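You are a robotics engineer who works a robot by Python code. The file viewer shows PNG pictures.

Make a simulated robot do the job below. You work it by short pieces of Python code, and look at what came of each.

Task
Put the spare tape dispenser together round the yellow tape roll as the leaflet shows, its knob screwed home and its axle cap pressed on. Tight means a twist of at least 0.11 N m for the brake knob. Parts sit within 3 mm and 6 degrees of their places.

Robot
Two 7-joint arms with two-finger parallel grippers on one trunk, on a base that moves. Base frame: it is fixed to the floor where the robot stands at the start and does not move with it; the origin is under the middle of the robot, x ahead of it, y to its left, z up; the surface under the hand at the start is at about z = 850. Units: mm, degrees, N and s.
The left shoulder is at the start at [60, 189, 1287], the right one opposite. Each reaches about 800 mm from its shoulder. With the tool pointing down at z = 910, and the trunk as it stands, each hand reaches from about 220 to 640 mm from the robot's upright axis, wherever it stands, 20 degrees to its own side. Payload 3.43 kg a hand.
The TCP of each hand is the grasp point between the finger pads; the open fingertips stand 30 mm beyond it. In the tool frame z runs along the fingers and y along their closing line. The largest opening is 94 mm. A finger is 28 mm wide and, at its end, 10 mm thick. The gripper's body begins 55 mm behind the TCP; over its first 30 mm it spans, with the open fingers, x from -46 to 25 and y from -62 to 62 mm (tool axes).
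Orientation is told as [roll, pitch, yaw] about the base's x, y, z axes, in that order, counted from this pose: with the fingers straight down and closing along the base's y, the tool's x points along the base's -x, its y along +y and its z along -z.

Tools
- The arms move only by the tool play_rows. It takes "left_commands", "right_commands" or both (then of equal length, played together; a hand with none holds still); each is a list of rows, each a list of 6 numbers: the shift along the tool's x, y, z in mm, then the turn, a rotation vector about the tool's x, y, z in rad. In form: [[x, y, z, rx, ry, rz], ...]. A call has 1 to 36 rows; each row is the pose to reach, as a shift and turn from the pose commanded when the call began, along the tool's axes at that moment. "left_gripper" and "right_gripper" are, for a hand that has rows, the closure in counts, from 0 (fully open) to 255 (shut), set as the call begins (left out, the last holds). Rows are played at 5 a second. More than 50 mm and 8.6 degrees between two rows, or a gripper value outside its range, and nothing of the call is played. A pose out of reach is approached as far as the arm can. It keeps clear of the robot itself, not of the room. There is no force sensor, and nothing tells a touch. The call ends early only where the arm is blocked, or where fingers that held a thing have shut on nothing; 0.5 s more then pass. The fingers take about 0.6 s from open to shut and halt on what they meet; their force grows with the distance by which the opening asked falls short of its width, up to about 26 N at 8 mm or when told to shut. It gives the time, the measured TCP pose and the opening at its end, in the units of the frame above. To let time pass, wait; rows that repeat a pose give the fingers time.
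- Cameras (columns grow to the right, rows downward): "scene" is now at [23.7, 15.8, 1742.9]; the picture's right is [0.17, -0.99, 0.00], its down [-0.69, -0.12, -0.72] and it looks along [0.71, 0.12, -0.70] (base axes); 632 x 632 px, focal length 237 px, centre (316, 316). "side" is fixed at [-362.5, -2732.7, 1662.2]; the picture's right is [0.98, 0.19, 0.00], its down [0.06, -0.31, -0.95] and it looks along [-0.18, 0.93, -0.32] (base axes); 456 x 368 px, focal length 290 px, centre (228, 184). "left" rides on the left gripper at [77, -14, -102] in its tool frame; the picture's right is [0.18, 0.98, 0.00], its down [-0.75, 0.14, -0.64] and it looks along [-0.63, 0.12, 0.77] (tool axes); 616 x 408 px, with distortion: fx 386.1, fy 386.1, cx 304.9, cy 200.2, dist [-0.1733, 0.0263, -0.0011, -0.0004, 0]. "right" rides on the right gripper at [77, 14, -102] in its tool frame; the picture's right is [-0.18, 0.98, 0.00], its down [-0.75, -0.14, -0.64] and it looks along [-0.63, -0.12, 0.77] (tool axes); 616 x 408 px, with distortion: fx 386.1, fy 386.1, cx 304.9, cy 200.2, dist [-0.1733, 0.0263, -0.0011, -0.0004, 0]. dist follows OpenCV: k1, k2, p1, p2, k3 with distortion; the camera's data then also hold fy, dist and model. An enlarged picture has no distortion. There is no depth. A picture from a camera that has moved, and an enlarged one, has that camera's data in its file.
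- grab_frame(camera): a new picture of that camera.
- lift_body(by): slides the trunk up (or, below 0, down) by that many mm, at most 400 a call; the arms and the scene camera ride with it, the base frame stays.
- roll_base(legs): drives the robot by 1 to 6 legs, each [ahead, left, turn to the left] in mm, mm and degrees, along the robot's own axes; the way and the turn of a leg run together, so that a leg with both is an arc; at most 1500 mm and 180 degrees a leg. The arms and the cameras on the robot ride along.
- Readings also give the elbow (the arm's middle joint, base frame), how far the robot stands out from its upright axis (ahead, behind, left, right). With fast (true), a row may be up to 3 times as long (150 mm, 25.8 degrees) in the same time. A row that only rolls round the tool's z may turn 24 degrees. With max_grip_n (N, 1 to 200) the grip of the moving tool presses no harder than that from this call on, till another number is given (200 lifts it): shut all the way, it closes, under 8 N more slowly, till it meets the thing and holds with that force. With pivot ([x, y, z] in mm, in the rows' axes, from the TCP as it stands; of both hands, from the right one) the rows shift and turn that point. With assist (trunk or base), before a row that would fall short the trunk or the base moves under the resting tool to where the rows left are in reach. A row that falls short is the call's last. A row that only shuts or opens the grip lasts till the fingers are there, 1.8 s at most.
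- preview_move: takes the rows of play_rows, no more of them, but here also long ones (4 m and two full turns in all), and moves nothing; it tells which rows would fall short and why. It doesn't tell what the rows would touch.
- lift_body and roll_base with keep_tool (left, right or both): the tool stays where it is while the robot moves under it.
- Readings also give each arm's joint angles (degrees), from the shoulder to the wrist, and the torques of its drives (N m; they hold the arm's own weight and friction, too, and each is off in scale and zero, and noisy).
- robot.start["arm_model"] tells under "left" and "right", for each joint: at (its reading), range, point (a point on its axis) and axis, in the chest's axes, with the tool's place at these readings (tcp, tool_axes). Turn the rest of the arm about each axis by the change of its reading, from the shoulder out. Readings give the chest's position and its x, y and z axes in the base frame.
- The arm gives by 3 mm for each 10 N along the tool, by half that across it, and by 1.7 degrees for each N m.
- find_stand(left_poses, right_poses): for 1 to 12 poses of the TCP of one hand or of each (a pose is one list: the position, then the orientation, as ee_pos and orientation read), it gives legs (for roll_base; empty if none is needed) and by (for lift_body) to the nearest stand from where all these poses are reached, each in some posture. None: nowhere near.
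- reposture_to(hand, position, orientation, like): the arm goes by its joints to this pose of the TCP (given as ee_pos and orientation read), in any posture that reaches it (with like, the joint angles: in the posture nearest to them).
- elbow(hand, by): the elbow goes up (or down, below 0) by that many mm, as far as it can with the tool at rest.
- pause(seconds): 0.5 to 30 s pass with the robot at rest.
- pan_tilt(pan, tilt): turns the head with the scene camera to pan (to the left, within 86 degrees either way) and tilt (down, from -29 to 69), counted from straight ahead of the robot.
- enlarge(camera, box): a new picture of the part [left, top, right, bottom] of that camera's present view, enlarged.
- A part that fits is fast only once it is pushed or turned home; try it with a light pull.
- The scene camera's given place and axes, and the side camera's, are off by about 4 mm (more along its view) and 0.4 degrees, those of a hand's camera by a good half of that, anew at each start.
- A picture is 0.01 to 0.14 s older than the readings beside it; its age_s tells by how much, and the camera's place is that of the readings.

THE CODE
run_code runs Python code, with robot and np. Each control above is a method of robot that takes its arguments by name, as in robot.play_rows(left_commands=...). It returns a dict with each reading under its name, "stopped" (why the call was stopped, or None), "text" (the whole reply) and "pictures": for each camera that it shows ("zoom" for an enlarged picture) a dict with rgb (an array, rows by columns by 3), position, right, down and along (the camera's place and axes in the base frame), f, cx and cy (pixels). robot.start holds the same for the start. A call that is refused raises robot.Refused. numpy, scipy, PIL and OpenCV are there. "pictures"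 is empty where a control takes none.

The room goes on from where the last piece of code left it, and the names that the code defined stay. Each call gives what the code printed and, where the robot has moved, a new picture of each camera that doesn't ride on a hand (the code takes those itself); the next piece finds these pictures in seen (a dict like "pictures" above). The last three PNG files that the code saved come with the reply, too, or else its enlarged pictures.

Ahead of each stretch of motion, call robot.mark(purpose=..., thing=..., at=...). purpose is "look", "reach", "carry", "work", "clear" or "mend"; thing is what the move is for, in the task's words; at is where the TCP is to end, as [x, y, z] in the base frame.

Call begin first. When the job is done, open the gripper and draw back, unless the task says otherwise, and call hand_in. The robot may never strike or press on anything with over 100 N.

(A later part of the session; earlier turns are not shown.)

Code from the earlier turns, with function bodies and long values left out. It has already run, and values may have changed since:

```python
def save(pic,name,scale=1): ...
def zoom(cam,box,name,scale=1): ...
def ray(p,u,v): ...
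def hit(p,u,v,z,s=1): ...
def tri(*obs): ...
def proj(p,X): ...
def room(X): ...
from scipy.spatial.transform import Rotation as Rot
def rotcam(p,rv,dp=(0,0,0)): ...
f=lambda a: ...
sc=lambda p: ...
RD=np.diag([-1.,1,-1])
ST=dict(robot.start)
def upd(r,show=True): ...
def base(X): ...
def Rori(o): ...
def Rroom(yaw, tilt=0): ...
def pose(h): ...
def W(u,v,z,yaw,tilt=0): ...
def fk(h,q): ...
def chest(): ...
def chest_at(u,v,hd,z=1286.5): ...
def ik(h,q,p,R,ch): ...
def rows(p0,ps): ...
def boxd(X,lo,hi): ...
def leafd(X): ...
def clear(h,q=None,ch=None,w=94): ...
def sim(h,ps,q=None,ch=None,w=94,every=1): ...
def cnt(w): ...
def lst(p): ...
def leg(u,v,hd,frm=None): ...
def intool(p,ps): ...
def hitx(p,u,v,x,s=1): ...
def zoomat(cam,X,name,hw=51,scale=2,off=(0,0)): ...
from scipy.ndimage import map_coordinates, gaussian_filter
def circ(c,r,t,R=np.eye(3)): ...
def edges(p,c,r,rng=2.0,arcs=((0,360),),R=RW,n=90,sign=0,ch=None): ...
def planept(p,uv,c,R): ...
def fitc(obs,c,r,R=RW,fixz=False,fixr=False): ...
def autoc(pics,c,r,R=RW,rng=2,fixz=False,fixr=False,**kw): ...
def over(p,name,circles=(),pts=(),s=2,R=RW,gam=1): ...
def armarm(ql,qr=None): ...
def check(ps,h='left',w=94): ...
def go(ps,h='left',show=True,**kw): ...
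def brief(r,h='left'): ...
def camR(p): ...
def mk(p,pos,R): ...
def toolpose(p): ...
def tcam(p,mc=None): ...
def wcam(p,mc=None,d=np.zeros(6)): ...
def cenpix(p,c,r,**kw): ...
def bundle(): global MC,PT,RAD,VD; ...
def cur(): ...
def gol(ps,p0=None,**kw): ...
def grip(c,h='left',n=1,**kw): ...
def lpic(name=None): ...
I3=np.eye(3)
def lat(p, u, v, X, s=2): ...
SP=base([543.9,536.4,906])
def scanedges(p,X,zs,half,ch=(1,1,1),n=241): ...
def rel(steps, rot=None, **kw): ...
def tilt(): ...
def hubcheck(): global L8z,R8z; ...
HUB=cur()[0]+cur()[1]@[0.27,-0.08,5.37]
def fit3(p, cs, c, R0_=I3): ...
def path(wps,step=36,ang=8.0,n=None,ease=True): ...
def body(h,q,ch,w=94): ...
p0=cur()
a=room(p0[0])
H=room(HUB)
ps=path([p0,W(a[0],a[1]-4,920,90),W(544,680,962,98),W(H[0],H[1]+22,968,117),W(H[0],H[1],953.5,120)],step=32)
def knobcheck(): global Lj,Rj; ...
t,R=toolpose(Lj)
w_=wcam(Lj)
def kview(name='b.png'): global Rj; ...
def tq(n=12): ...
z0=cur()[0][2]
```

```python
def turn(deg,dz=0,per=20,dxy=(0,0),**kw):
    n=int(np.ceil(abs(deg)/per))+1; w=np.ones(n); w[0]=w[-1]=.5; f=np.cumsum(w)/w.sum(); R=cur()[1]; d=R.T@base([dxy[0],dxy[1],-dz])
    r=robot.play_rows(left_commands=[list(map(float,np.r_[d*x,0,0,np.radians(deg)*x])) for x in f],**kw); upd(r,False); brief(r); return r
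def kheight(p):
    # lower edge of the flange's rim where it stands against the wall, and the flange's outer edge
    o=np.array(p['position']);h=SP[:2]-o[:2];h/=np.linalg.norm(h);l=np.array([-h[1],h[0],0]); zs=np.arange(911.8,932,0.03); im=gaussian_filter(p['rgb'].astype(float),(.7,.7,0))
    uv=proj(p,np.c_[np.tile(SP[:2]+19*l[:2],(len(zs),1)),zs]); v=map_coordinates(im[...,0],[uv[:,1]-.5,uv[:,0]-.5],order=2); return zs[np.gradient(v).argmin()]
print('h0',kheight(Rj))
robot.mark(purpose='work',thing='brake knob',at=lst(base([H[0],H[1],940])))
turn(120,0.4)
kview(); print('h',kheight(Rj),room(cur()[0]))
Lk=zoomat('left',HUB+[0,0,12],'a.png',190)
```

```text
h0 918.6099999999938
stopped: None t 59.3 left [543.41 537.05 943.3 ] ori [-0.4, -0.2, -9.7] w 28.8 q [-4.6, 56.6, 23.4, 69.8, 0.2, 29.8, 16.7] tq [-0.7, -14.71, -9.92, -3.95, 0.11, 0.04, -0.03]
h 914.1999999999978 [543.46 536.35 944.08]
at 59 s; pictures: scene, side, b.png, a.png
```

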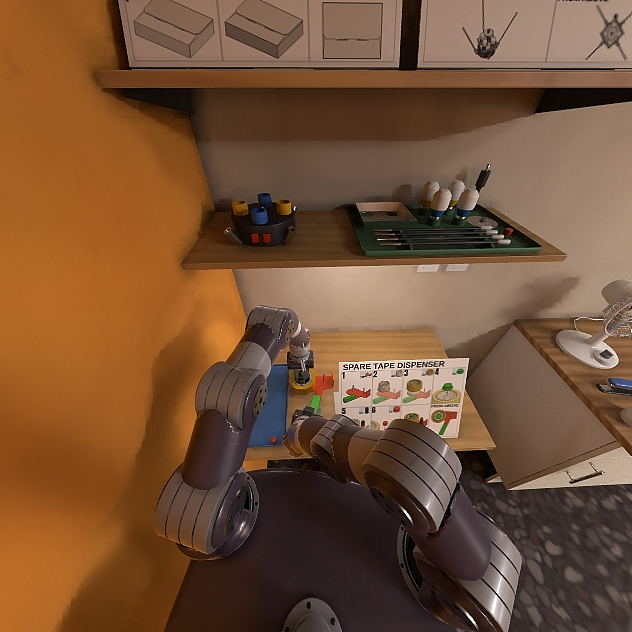

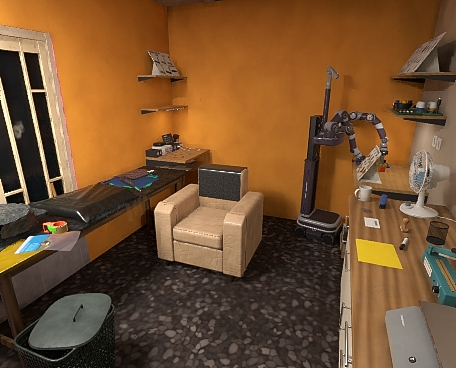

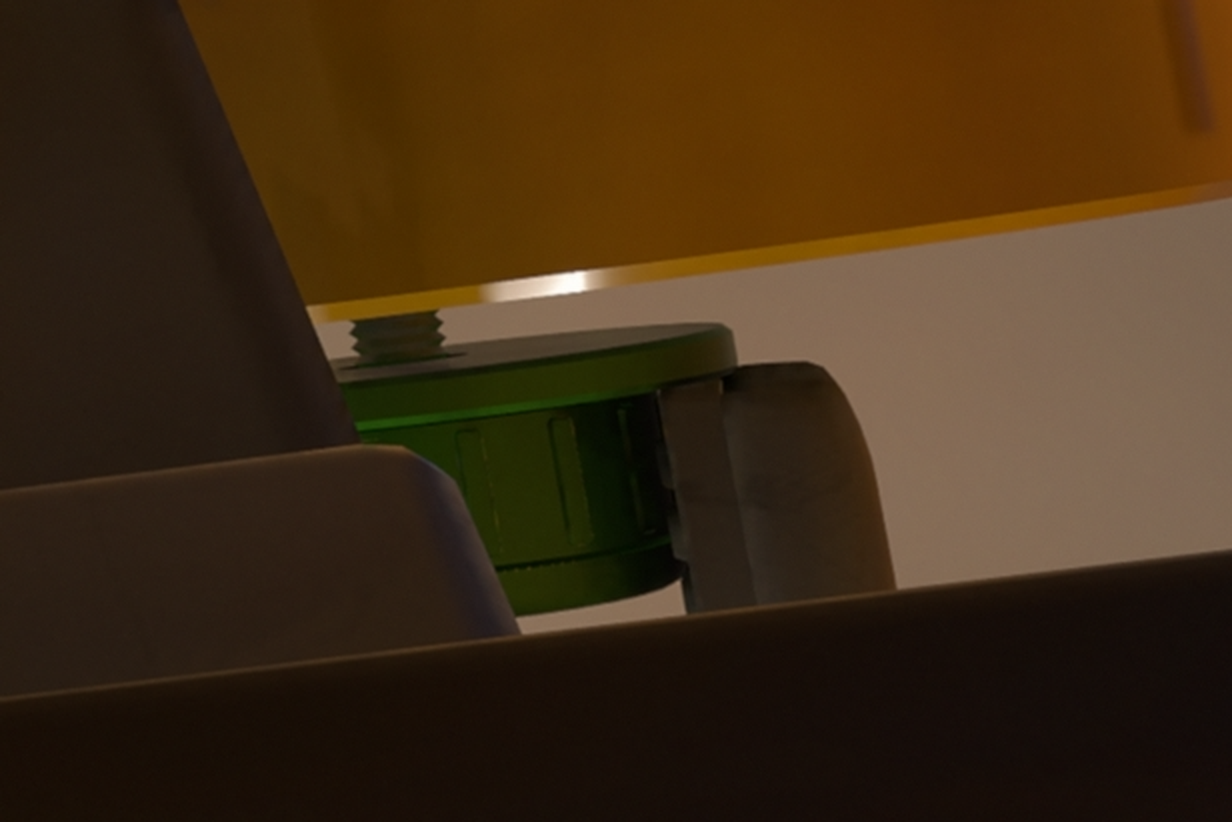

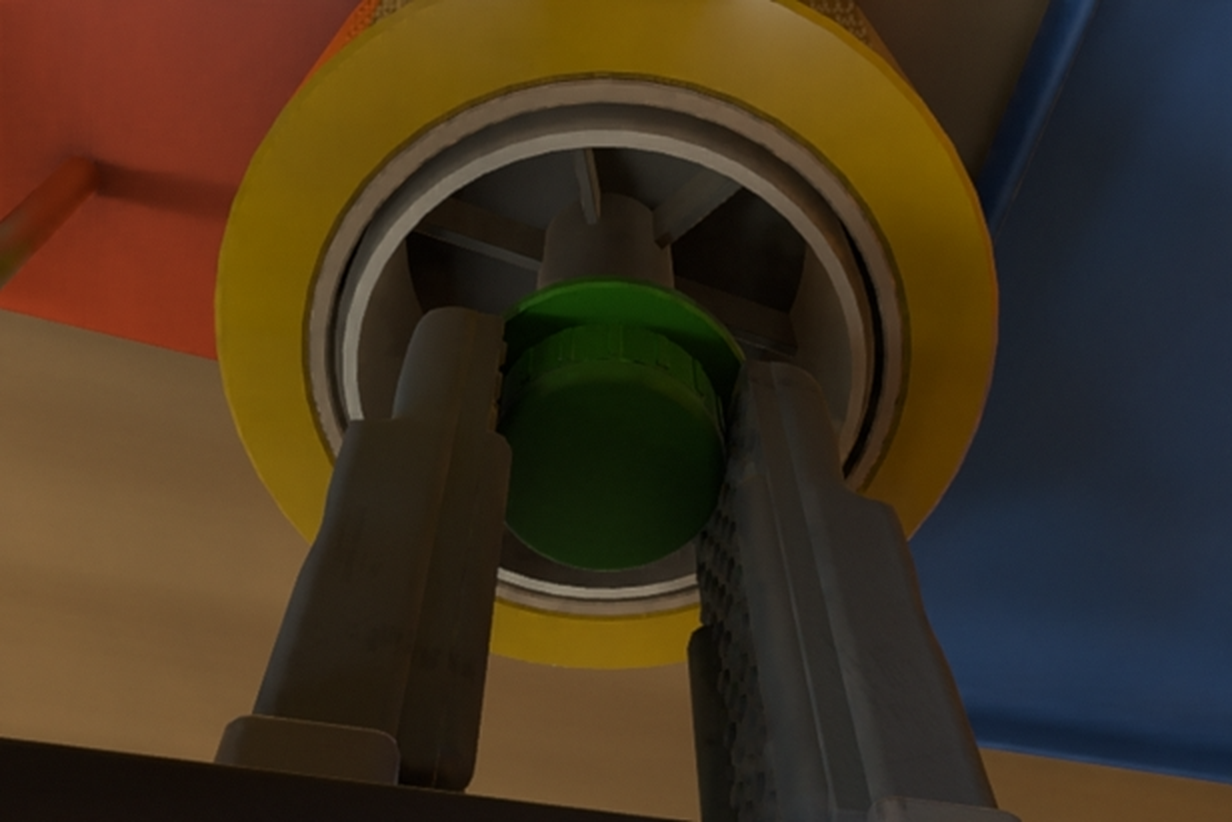

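```python
turn(40,4.5,per=10,dxy=(0,0.3))
kview(); print('h',kheight(Rj),room(cur()[0]))
```

```text
stopped: None t 60.6 left [543.25 536.82 943.1 ] ori [-0.1, -0.4, -50.0] w 28.8 q [-4.5, 56.9, 23.3, 69.2, 0.4, 30.2, -23.8] tq [0.25, -11.71, -7.78, -3.51, -0.07, -0.42, -0.02]
h 914.1099999999979 [543.56 536.92 942.75]
at 61 s; pictures: scene, side, b.png
```

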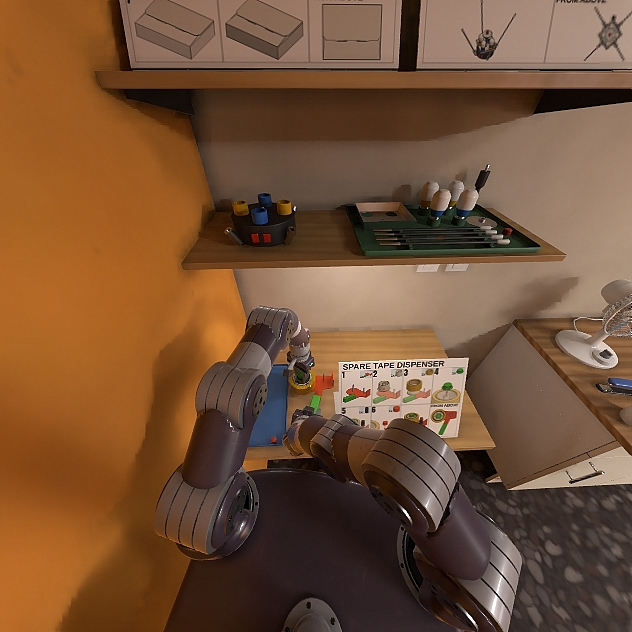

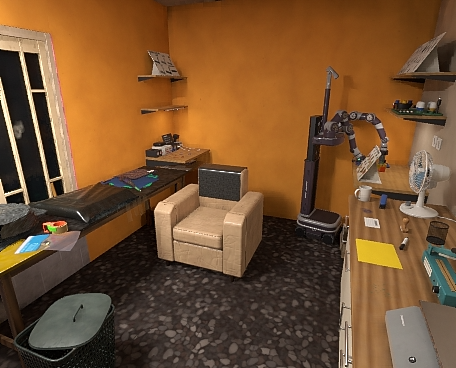

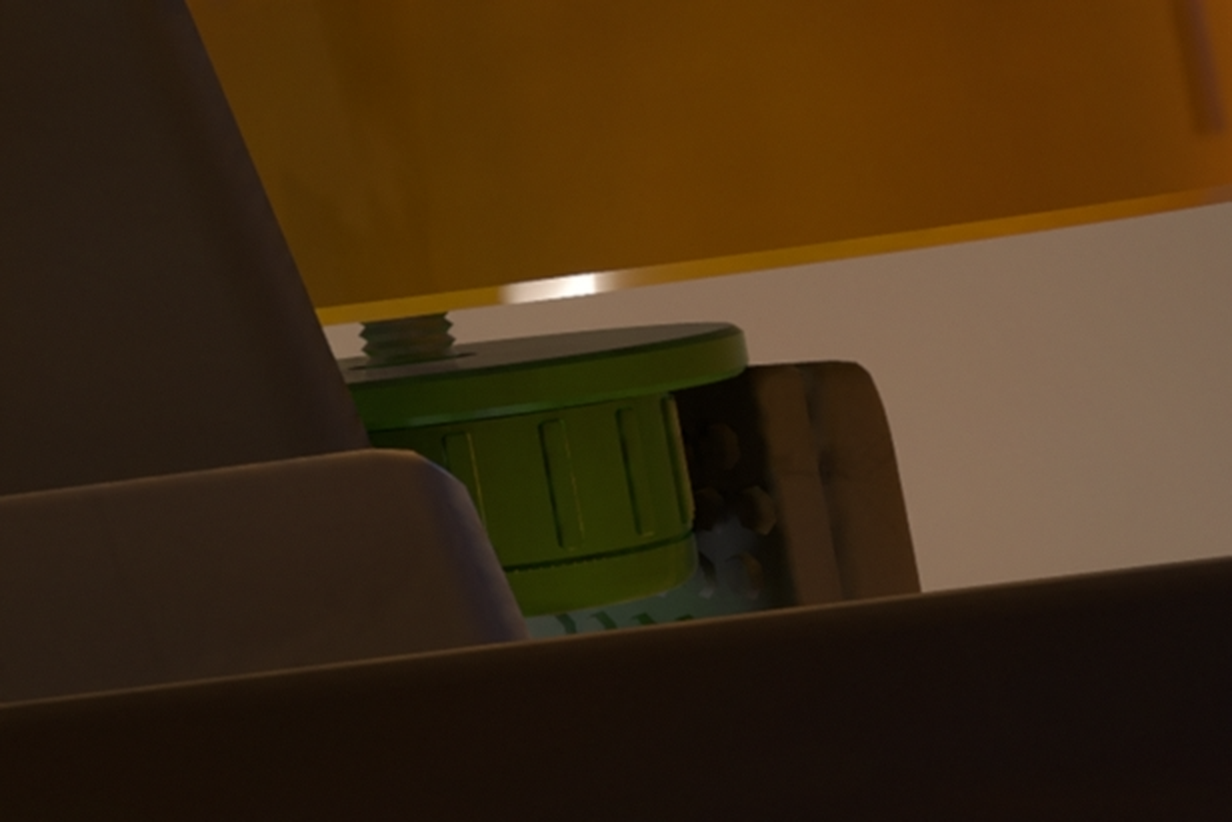

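```python
def ribs(name=None):
    p=zoomat('left',cur()[0]+cur()[1]@[0,0,26],'t.png' if name is None else name,110); T=tcam(p); a=np.radians(np.arange(-55,40,0.1)); im=gaussian_filter(p['rgb'][...,1].astype(float),.7); v=0
    for zz in(25,26.5,28,29.5):
        uv=proj(T,circ([-.3,0,zz],15.1,a)); v=v+map_coordinates(im,[uv[:,1]-.5,uv[:,0]-.5],order=2)
    return p,v
K1=ribs('a.png')
turn(143,-1.2)
kview(); print('h',kheight(Rj),room(cur()[0])); K2=ribs('c.png')
```

```text
stopped: None t 62.7 left [542.41 536.38 942.1 ] ori [0.1, 0.3, 167.2] w 28.8 q [-4.6, 56.6, 24.0, 68.9, 0.1, 30.2, -166.3] tq [0.52, -12.5, -9.06, -4.23, 0.03, -0.42, -0.09]
h 913.7199999999982 [542.8  536.64 942.89]
at 63 s; pictures: scene, side, a.png, b.png, c.png
```

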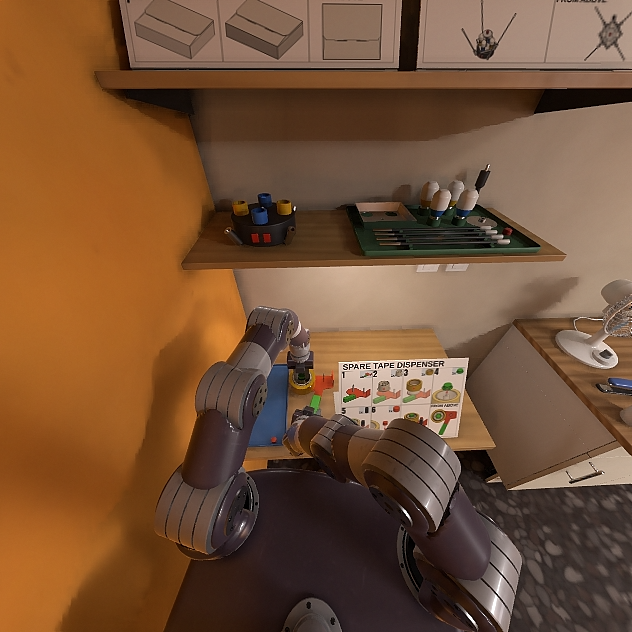

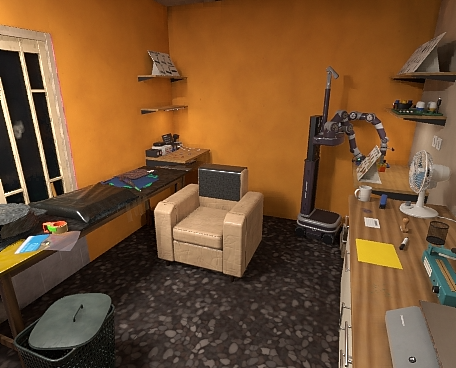

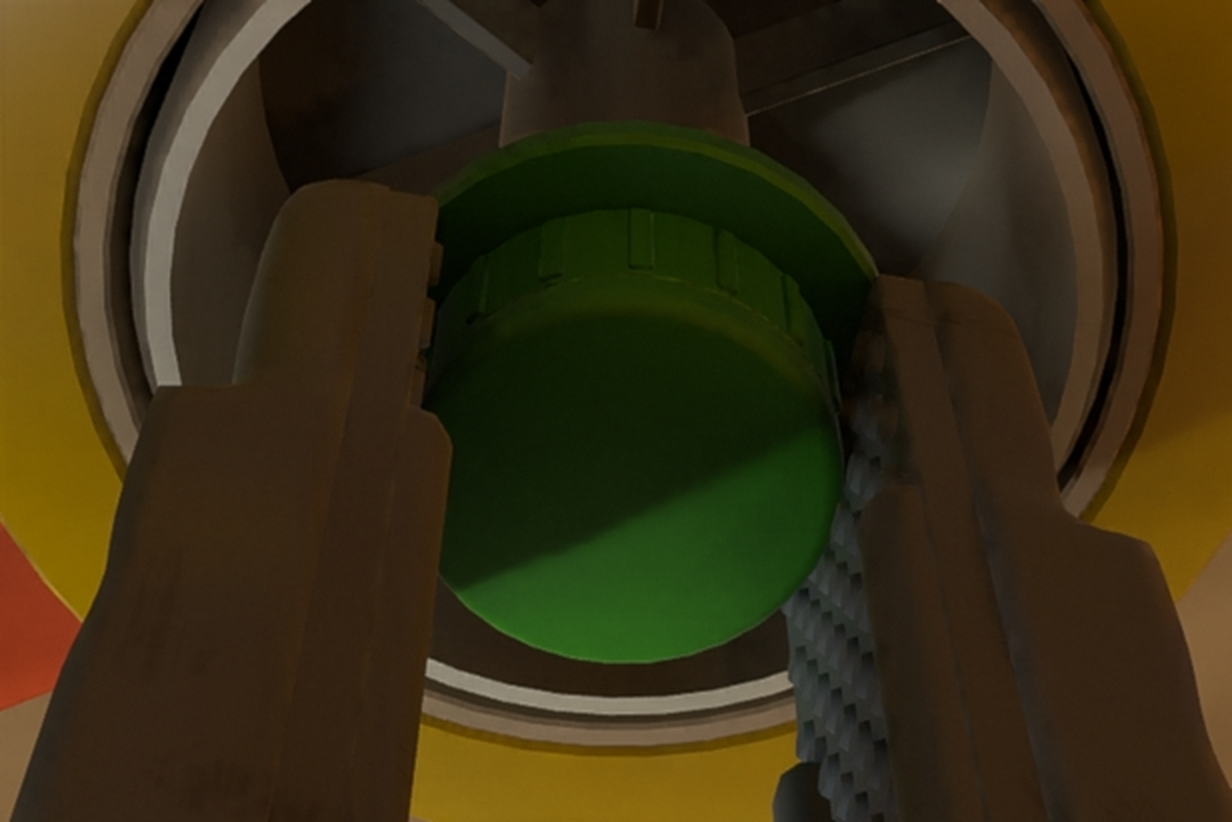

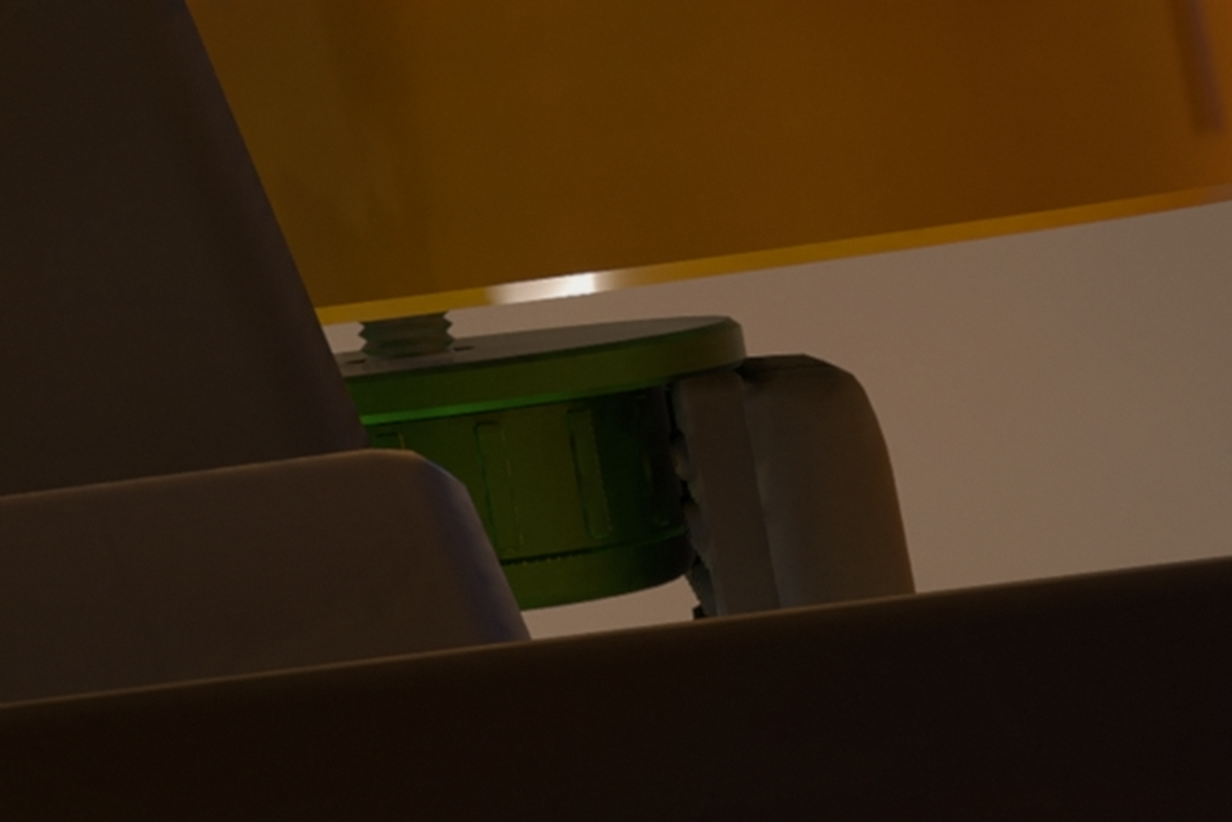

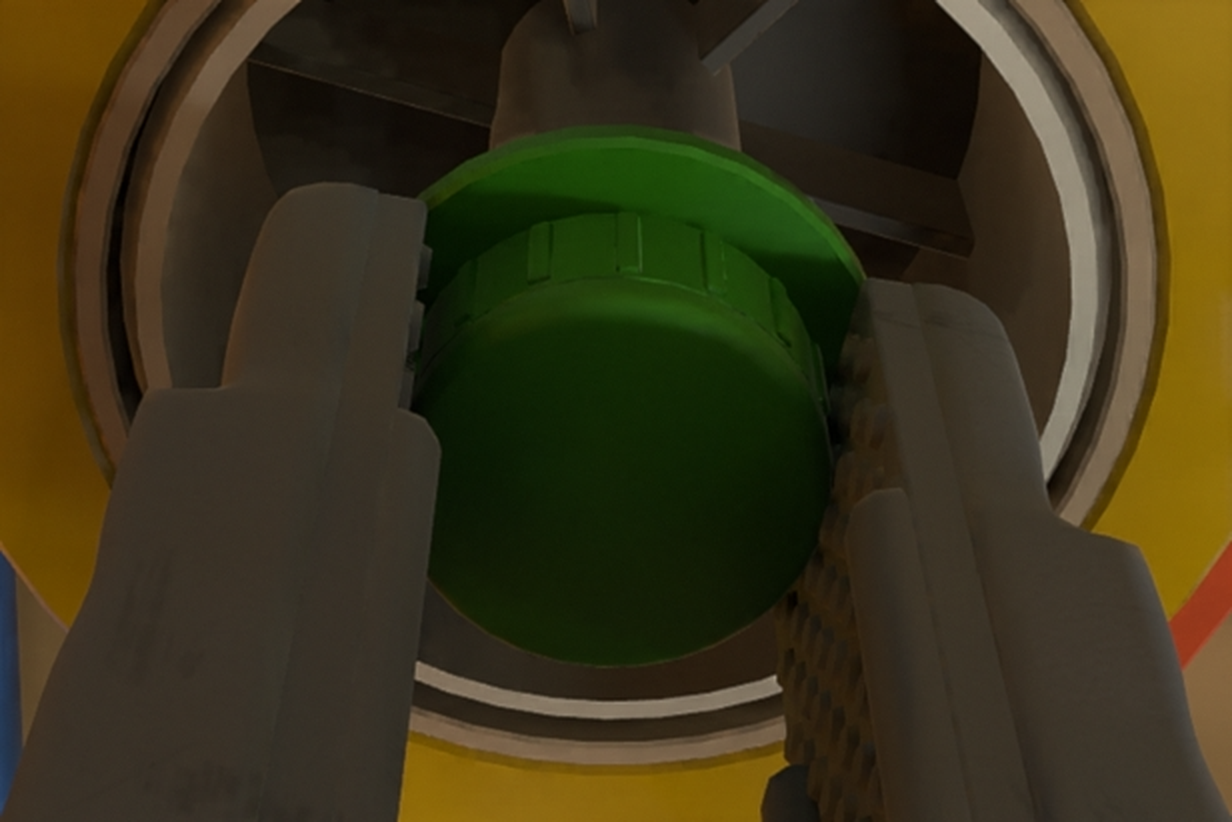

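```python
def rewind(up=0,dxy=(0,0),to=166):
    deg=ST['left_joint angles'][6]-to; n=int(np.ceil(abs(deg)/23))+1; w=np.ones(n); w[0]=w[-1]=.5; f=np.cumsum(w)/w.sum(); d=cur()[1].T@base([dxy[0],dxy[1],up])
    rr=[list(map(float,np.r_[d,0,0,0]))]*2+[list(map(float,np.r_[d,0,0,np.radians(deg)*x])) for x in f]
    r=robot.play_rows(left_commands=rr,left_gripper=cnt(44)); upd(r,False); brief(r)
def phase(a,b):
    a=a-gaussian_filter(a,30);b=b-gaussian_filter(b,30); a=abs(np.gradient(a));b=abs(np.gradient(b));a-=a.mean();b-=b.mean()
    cs=[np.dot(a[100:-100],np.roll(b,-k)[100:-100]) for k in range(-100,101)]; return (np.argmax(cs)-100)*0.1
rewind(2.3); kview(); print('h free',kheight(Rj),room(cur()[0]),tilt())
if ST['left_joint angles'][6]>160:
    grip(255,max_grip_n=10); K1=ribs('a.png')
    turn(332,1.2,per=23)
    kview(); print('h',kheight(Rj),room(cur()[0])); K2=ribs('c.png'); print('slip',phase(K1[1],K2[1]))
```

```text
stopped: None t 66.6 left [544.81 538.4  942.6 ] ori [0.0, 0.1, 139.9] w 44.0 q [-4.6, 56.0, 25.3, 67.9, 0.0, 30.6, 166.5] tq [-0.21, -14.77, -10.6, -4.81, 0.07, -0.06, -0.03]
h free 913.6599999999983 [544.33 537.67 942.72] [ 0.04 -0.09]
stopped: None t 67.4 left [545.06 538.14 942.6 ] ori [-0.1, 0.4, 139.8] w 39.1 q [-4.7, 55.9, 25.4, 68.1, -0.2, 30.2, 166.6] tq [-0.45, -15.48, -10.26, -4.24, 0.26, -0.12, -0.04]
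stopped: stopped in row 5 (left hand): the held thing left the tool; the commanded pose is now the measured one t 68.8 left [541.59 537.05 942.4 ] ori [-0.3, -0.2, 75.4] w 28.9 q [-4.7, 55.7, 25.7, 67.9, -0.3, 30.4, 102.4] tq [-0.49, -14.37, -10.32, -4.47, 0.3, 0.04, 0.0]
h 913.6299999999983 [542.22 536.87 943.65]
slip 7.5
at 69 s; pictures: scene, side, a.png, b.png, c.png
```

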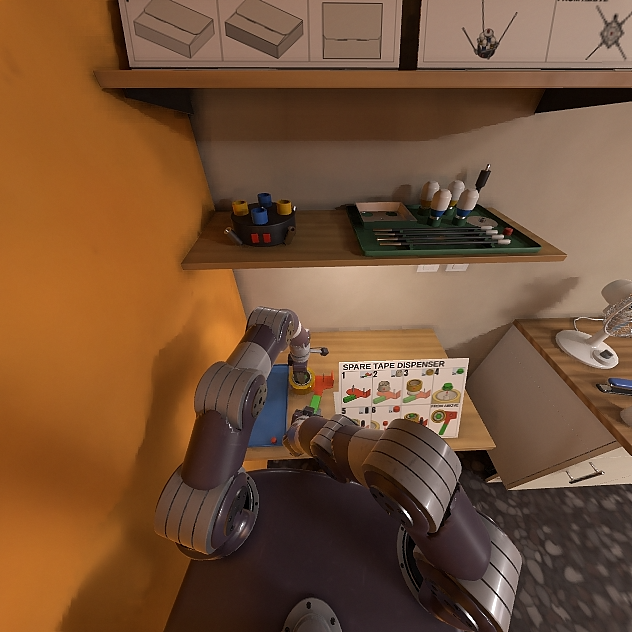

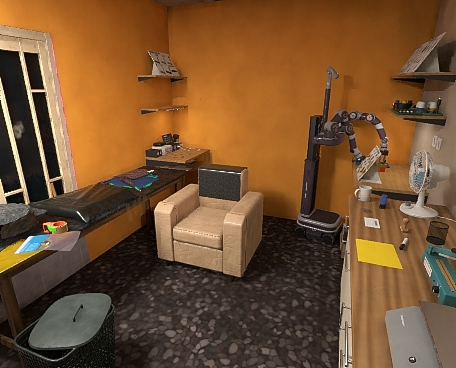

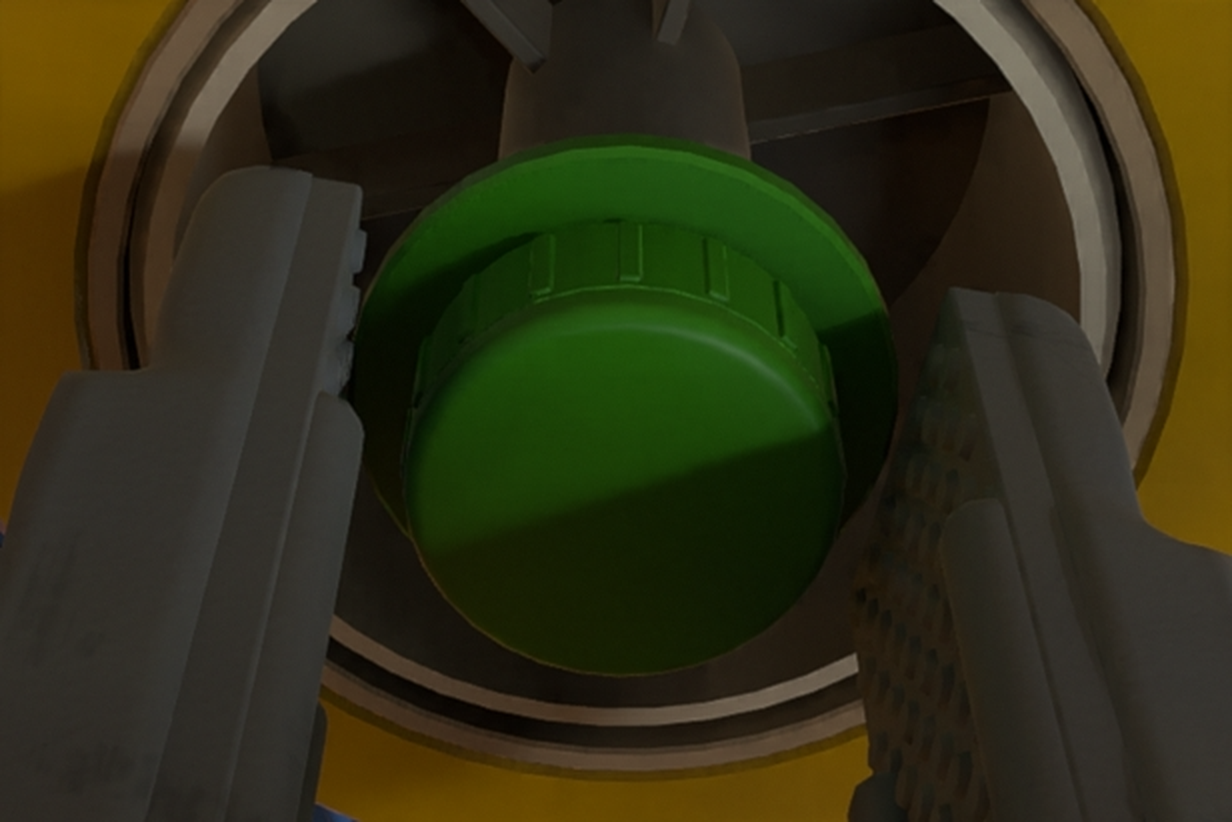

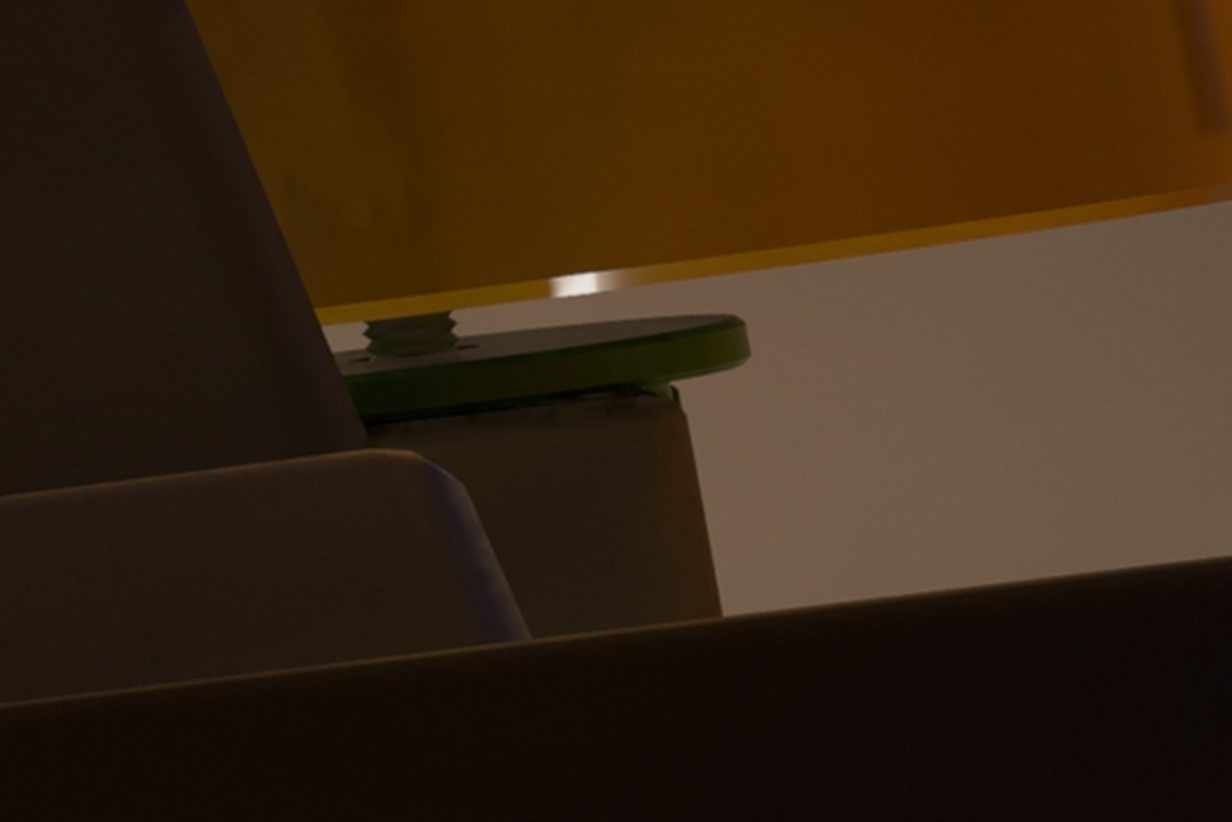

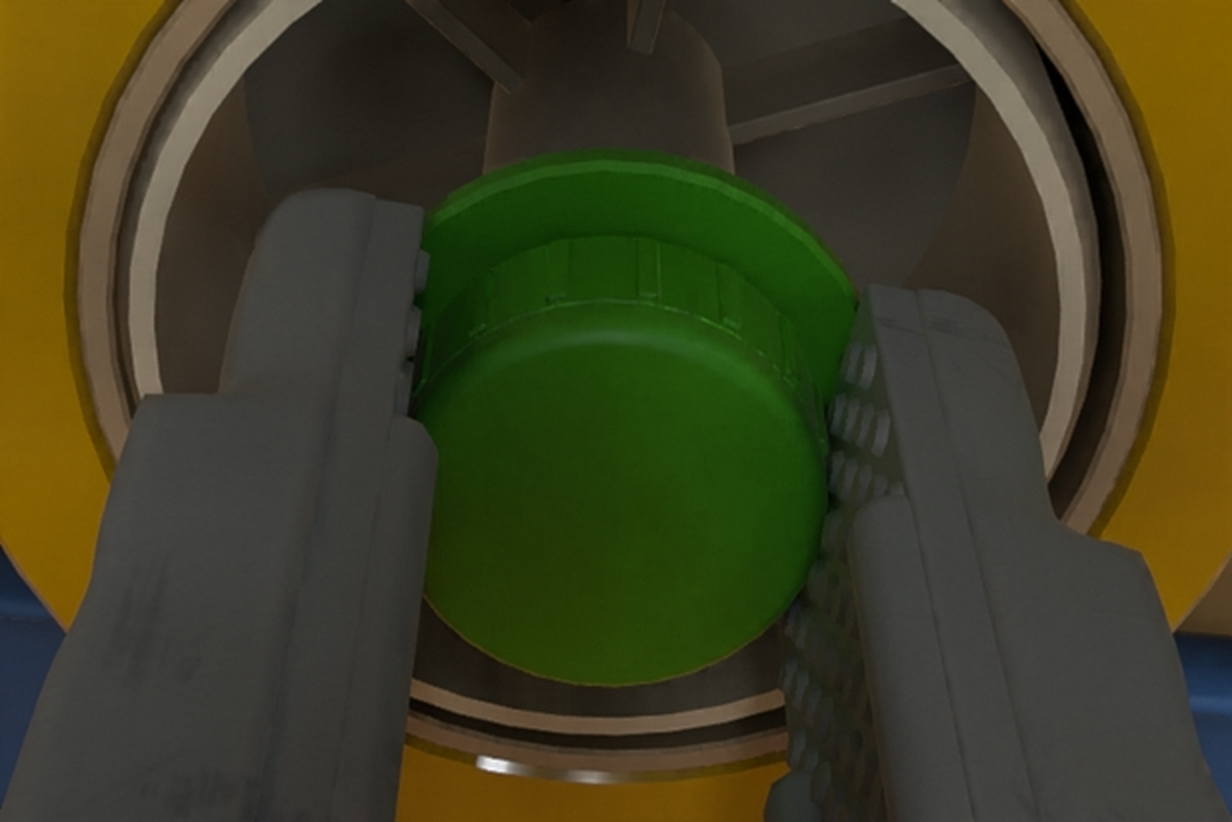

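```python
def kin(p):
    T=tcam(p); a=autoc([T],np.array([-.5,0,20.]),14.7,R=I3,rng=2,fixz=True,sign=-1,ch=[-1,1,0],arcs=((110,250),))
    h=autoc([T],np.array([0,0,cur()[0][2]-905.6]),33.85,R=I3,fixr=True,rng=1.5,sign=1,arcs=((-80,-40),(25,70),(150,190))); return 'knob top',a[0],round(a[1],2),'hub rim',h[0],round(h[2],2)
print(kin(K2[0])); K1=K2
turn(268,0.7,per=23)
kview(); print('h',kheight(Rj),room(cur()[0])); K2=ribs('c.png'); print('slip',phase(K1[1],K2[1]),kin(K2[0]))
```

```text
('knob top', array([-1.87,  0.23, 20.  ]), np.float64(14.69), 'hub rim', array([-0.38, -0.35, 37.51]), 0.03)
stopped: None t 71.9 left [543.99 536.64 943.1 ] ori [0.1, 0.6, 167.1] w 28.9 q [-4.7, 55.5, 26.1, 67.8, -0.2, 29.9, -166.0] tq [-0.97, -14.81, -9.09, -2.96, 0.18, 0.31, -0.02]
h 912.849999999999 [543.8  536.94 943.29]
slip -0.1 ('knob top', array([-2.37,  0.33, 20.  ]), np.float64(14.35), 'hub rim', array([-0.34,  0.05, 36.37]), 0.05)
at 72 s; pictures: scene, side, b.png, c.png
```

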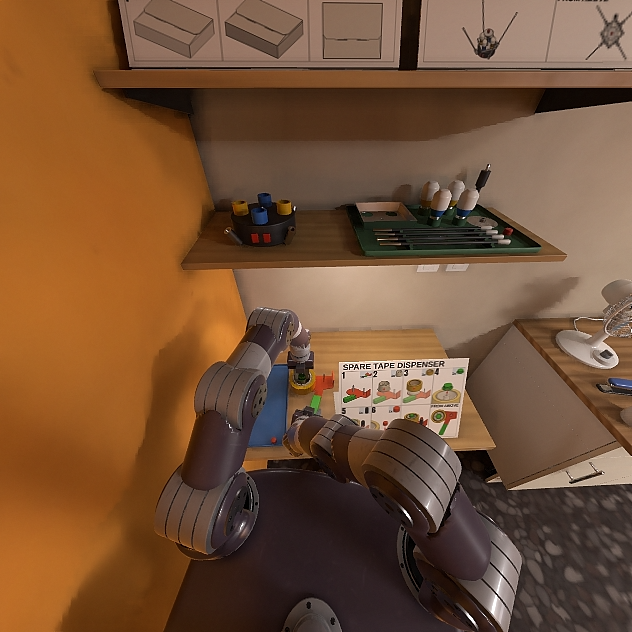

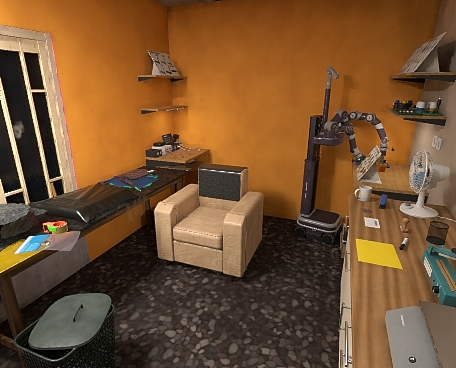

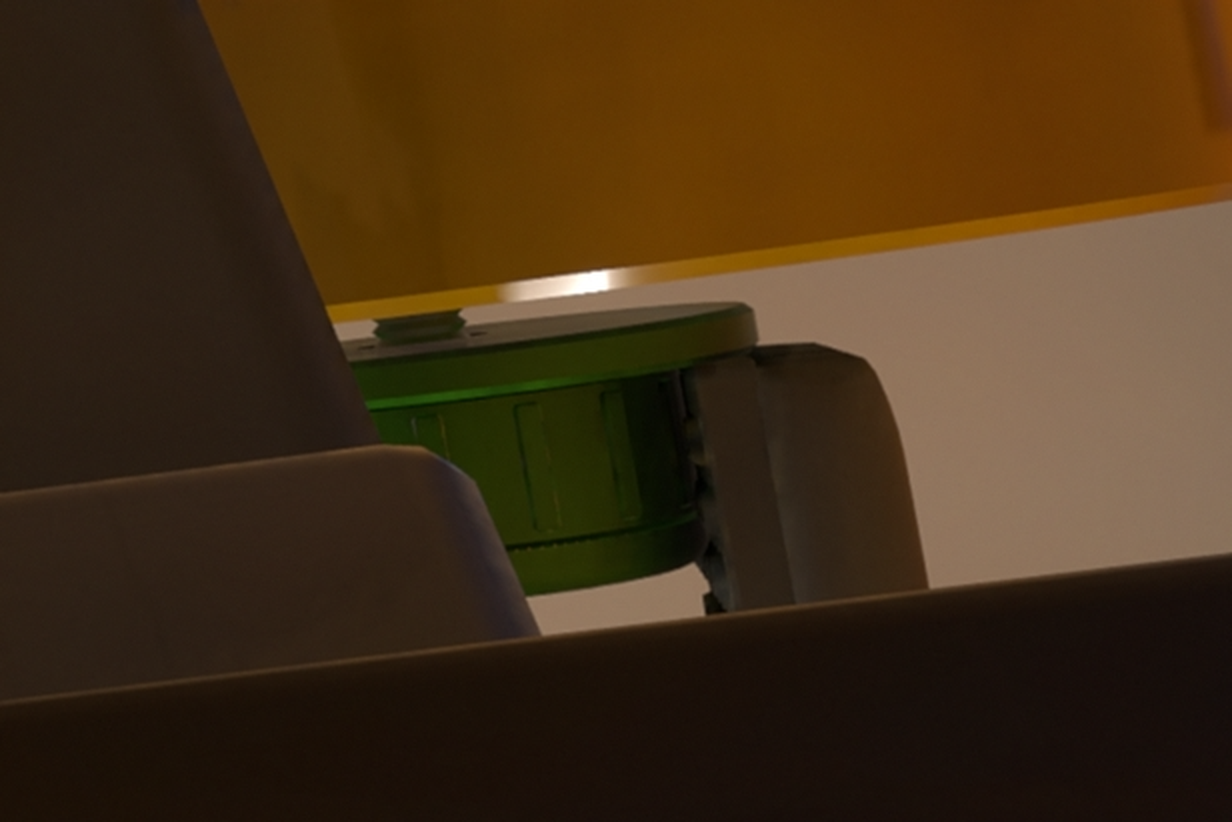

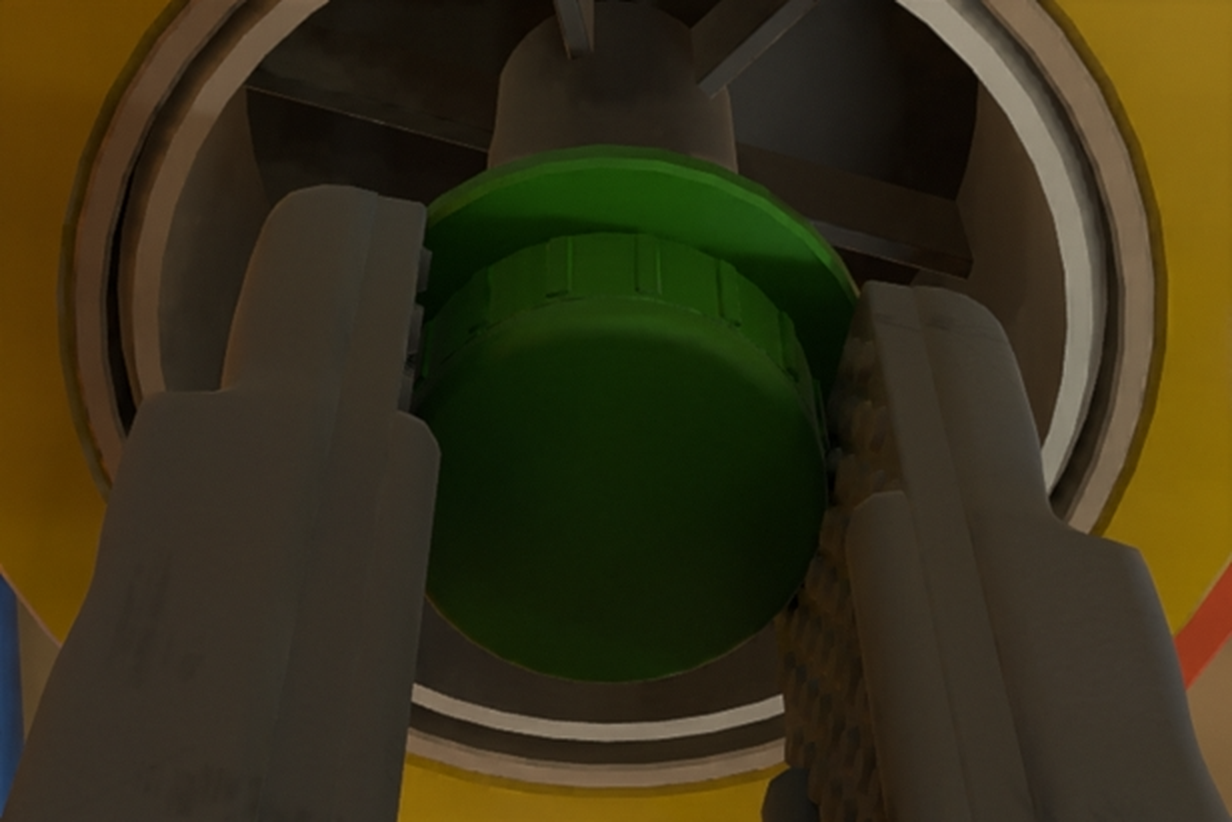

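```python
def rewind(up=0,dxy=(0,0),to=166):
    deg=ST['left_joint angles'][6]-to; n=int(np.ceil(abs(deg)/23))+1; w=np.ones(n); w[0]=w[-1]=.5; f=np.cumsum(w)/w.sum(); d=cur()[1].T@base([dxy[0],dxy[1],up])
    rr=[list(map(float,np.r_[d*k,0,0,0])) for k in(0,1)]+[list(map(float,np.r_[d,0,0,np.radians(deg)*x])) for x in f]
    r=robot.play_rows(left_commands=rr,left_gripper=cnt(41)); upd(r,False); brief(r)
def stroke(up=0,dxy=(0,0),deg=332):
    global K1,K2
    rewind(up,dxy); K0=ribs(); print('free',kin(K0[0]),room(cur()[0]),tilt())
    grip(255,max_grip_n=10); K1=ribs('a.png')
    if ST['left_gripper_width']>32: print('not on the head'); return
    turn(deg,deg/360,per=23)
    kview(); print('h',kheight(Rj),room(cur()[0])); K2=ribs('c.png'); print('slip',phase(K1[1],K2[1]),kin(K2[0]))
stroke(2.2)
```

```text
stopped: None t 76.8 left [543.45 538.07 944.3 ] ori [-0.2, 0.1, 139.2] w 41.1 q [-4.7, 54.9, 27.1, 66.8, -0.5, 31.0, 166.4] tq [-0.14, -15.1, -10.29, -4.43, 0.06, -0.12, -0.07]
free ('knob top', array([ 0.99, -0.22, 20.  ]), np.float64(14.6), 'hub rim', array([ 1.06, -0.17, 38.8 ]), 0.03) [543.15 537.63 944.17] [0.18 0.11]
stopped: None t 77.8 left [543.38 538.47 944.3 ] ori [-0.2, 0.2, 139.2] w 29.2 q [-4.7, 54.7, 27.3, 67.0, -0.4, 30.7, 166.3] tq [-0.61, -15.23, -10.28, -4.83, 0.13, -0.31, 0.05]
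stopped: None t 81.4 left [543.1  537.71 943.5 ] ori [0.0, 0.0, 167.2] w 29.1 q [-4.6, 55.0, 27.2, 66.8, -0.1, 30.8, -166.0] tq [-0.54, -15.62, -9.88, -4.2, 0.14, -0.18, -0.06]
h 917.5299999999947 [543.64 537.52 944.28]
slip -0.9 ('knob top', array([ 0.44,  0.1 , 20.  ]), np.float64(14.05), 'hub rim', array([ 1.19,  0.11, 37.79]), 0.03)
at 81 s; pictures: scene, side, a.png, b.png, c.png
```

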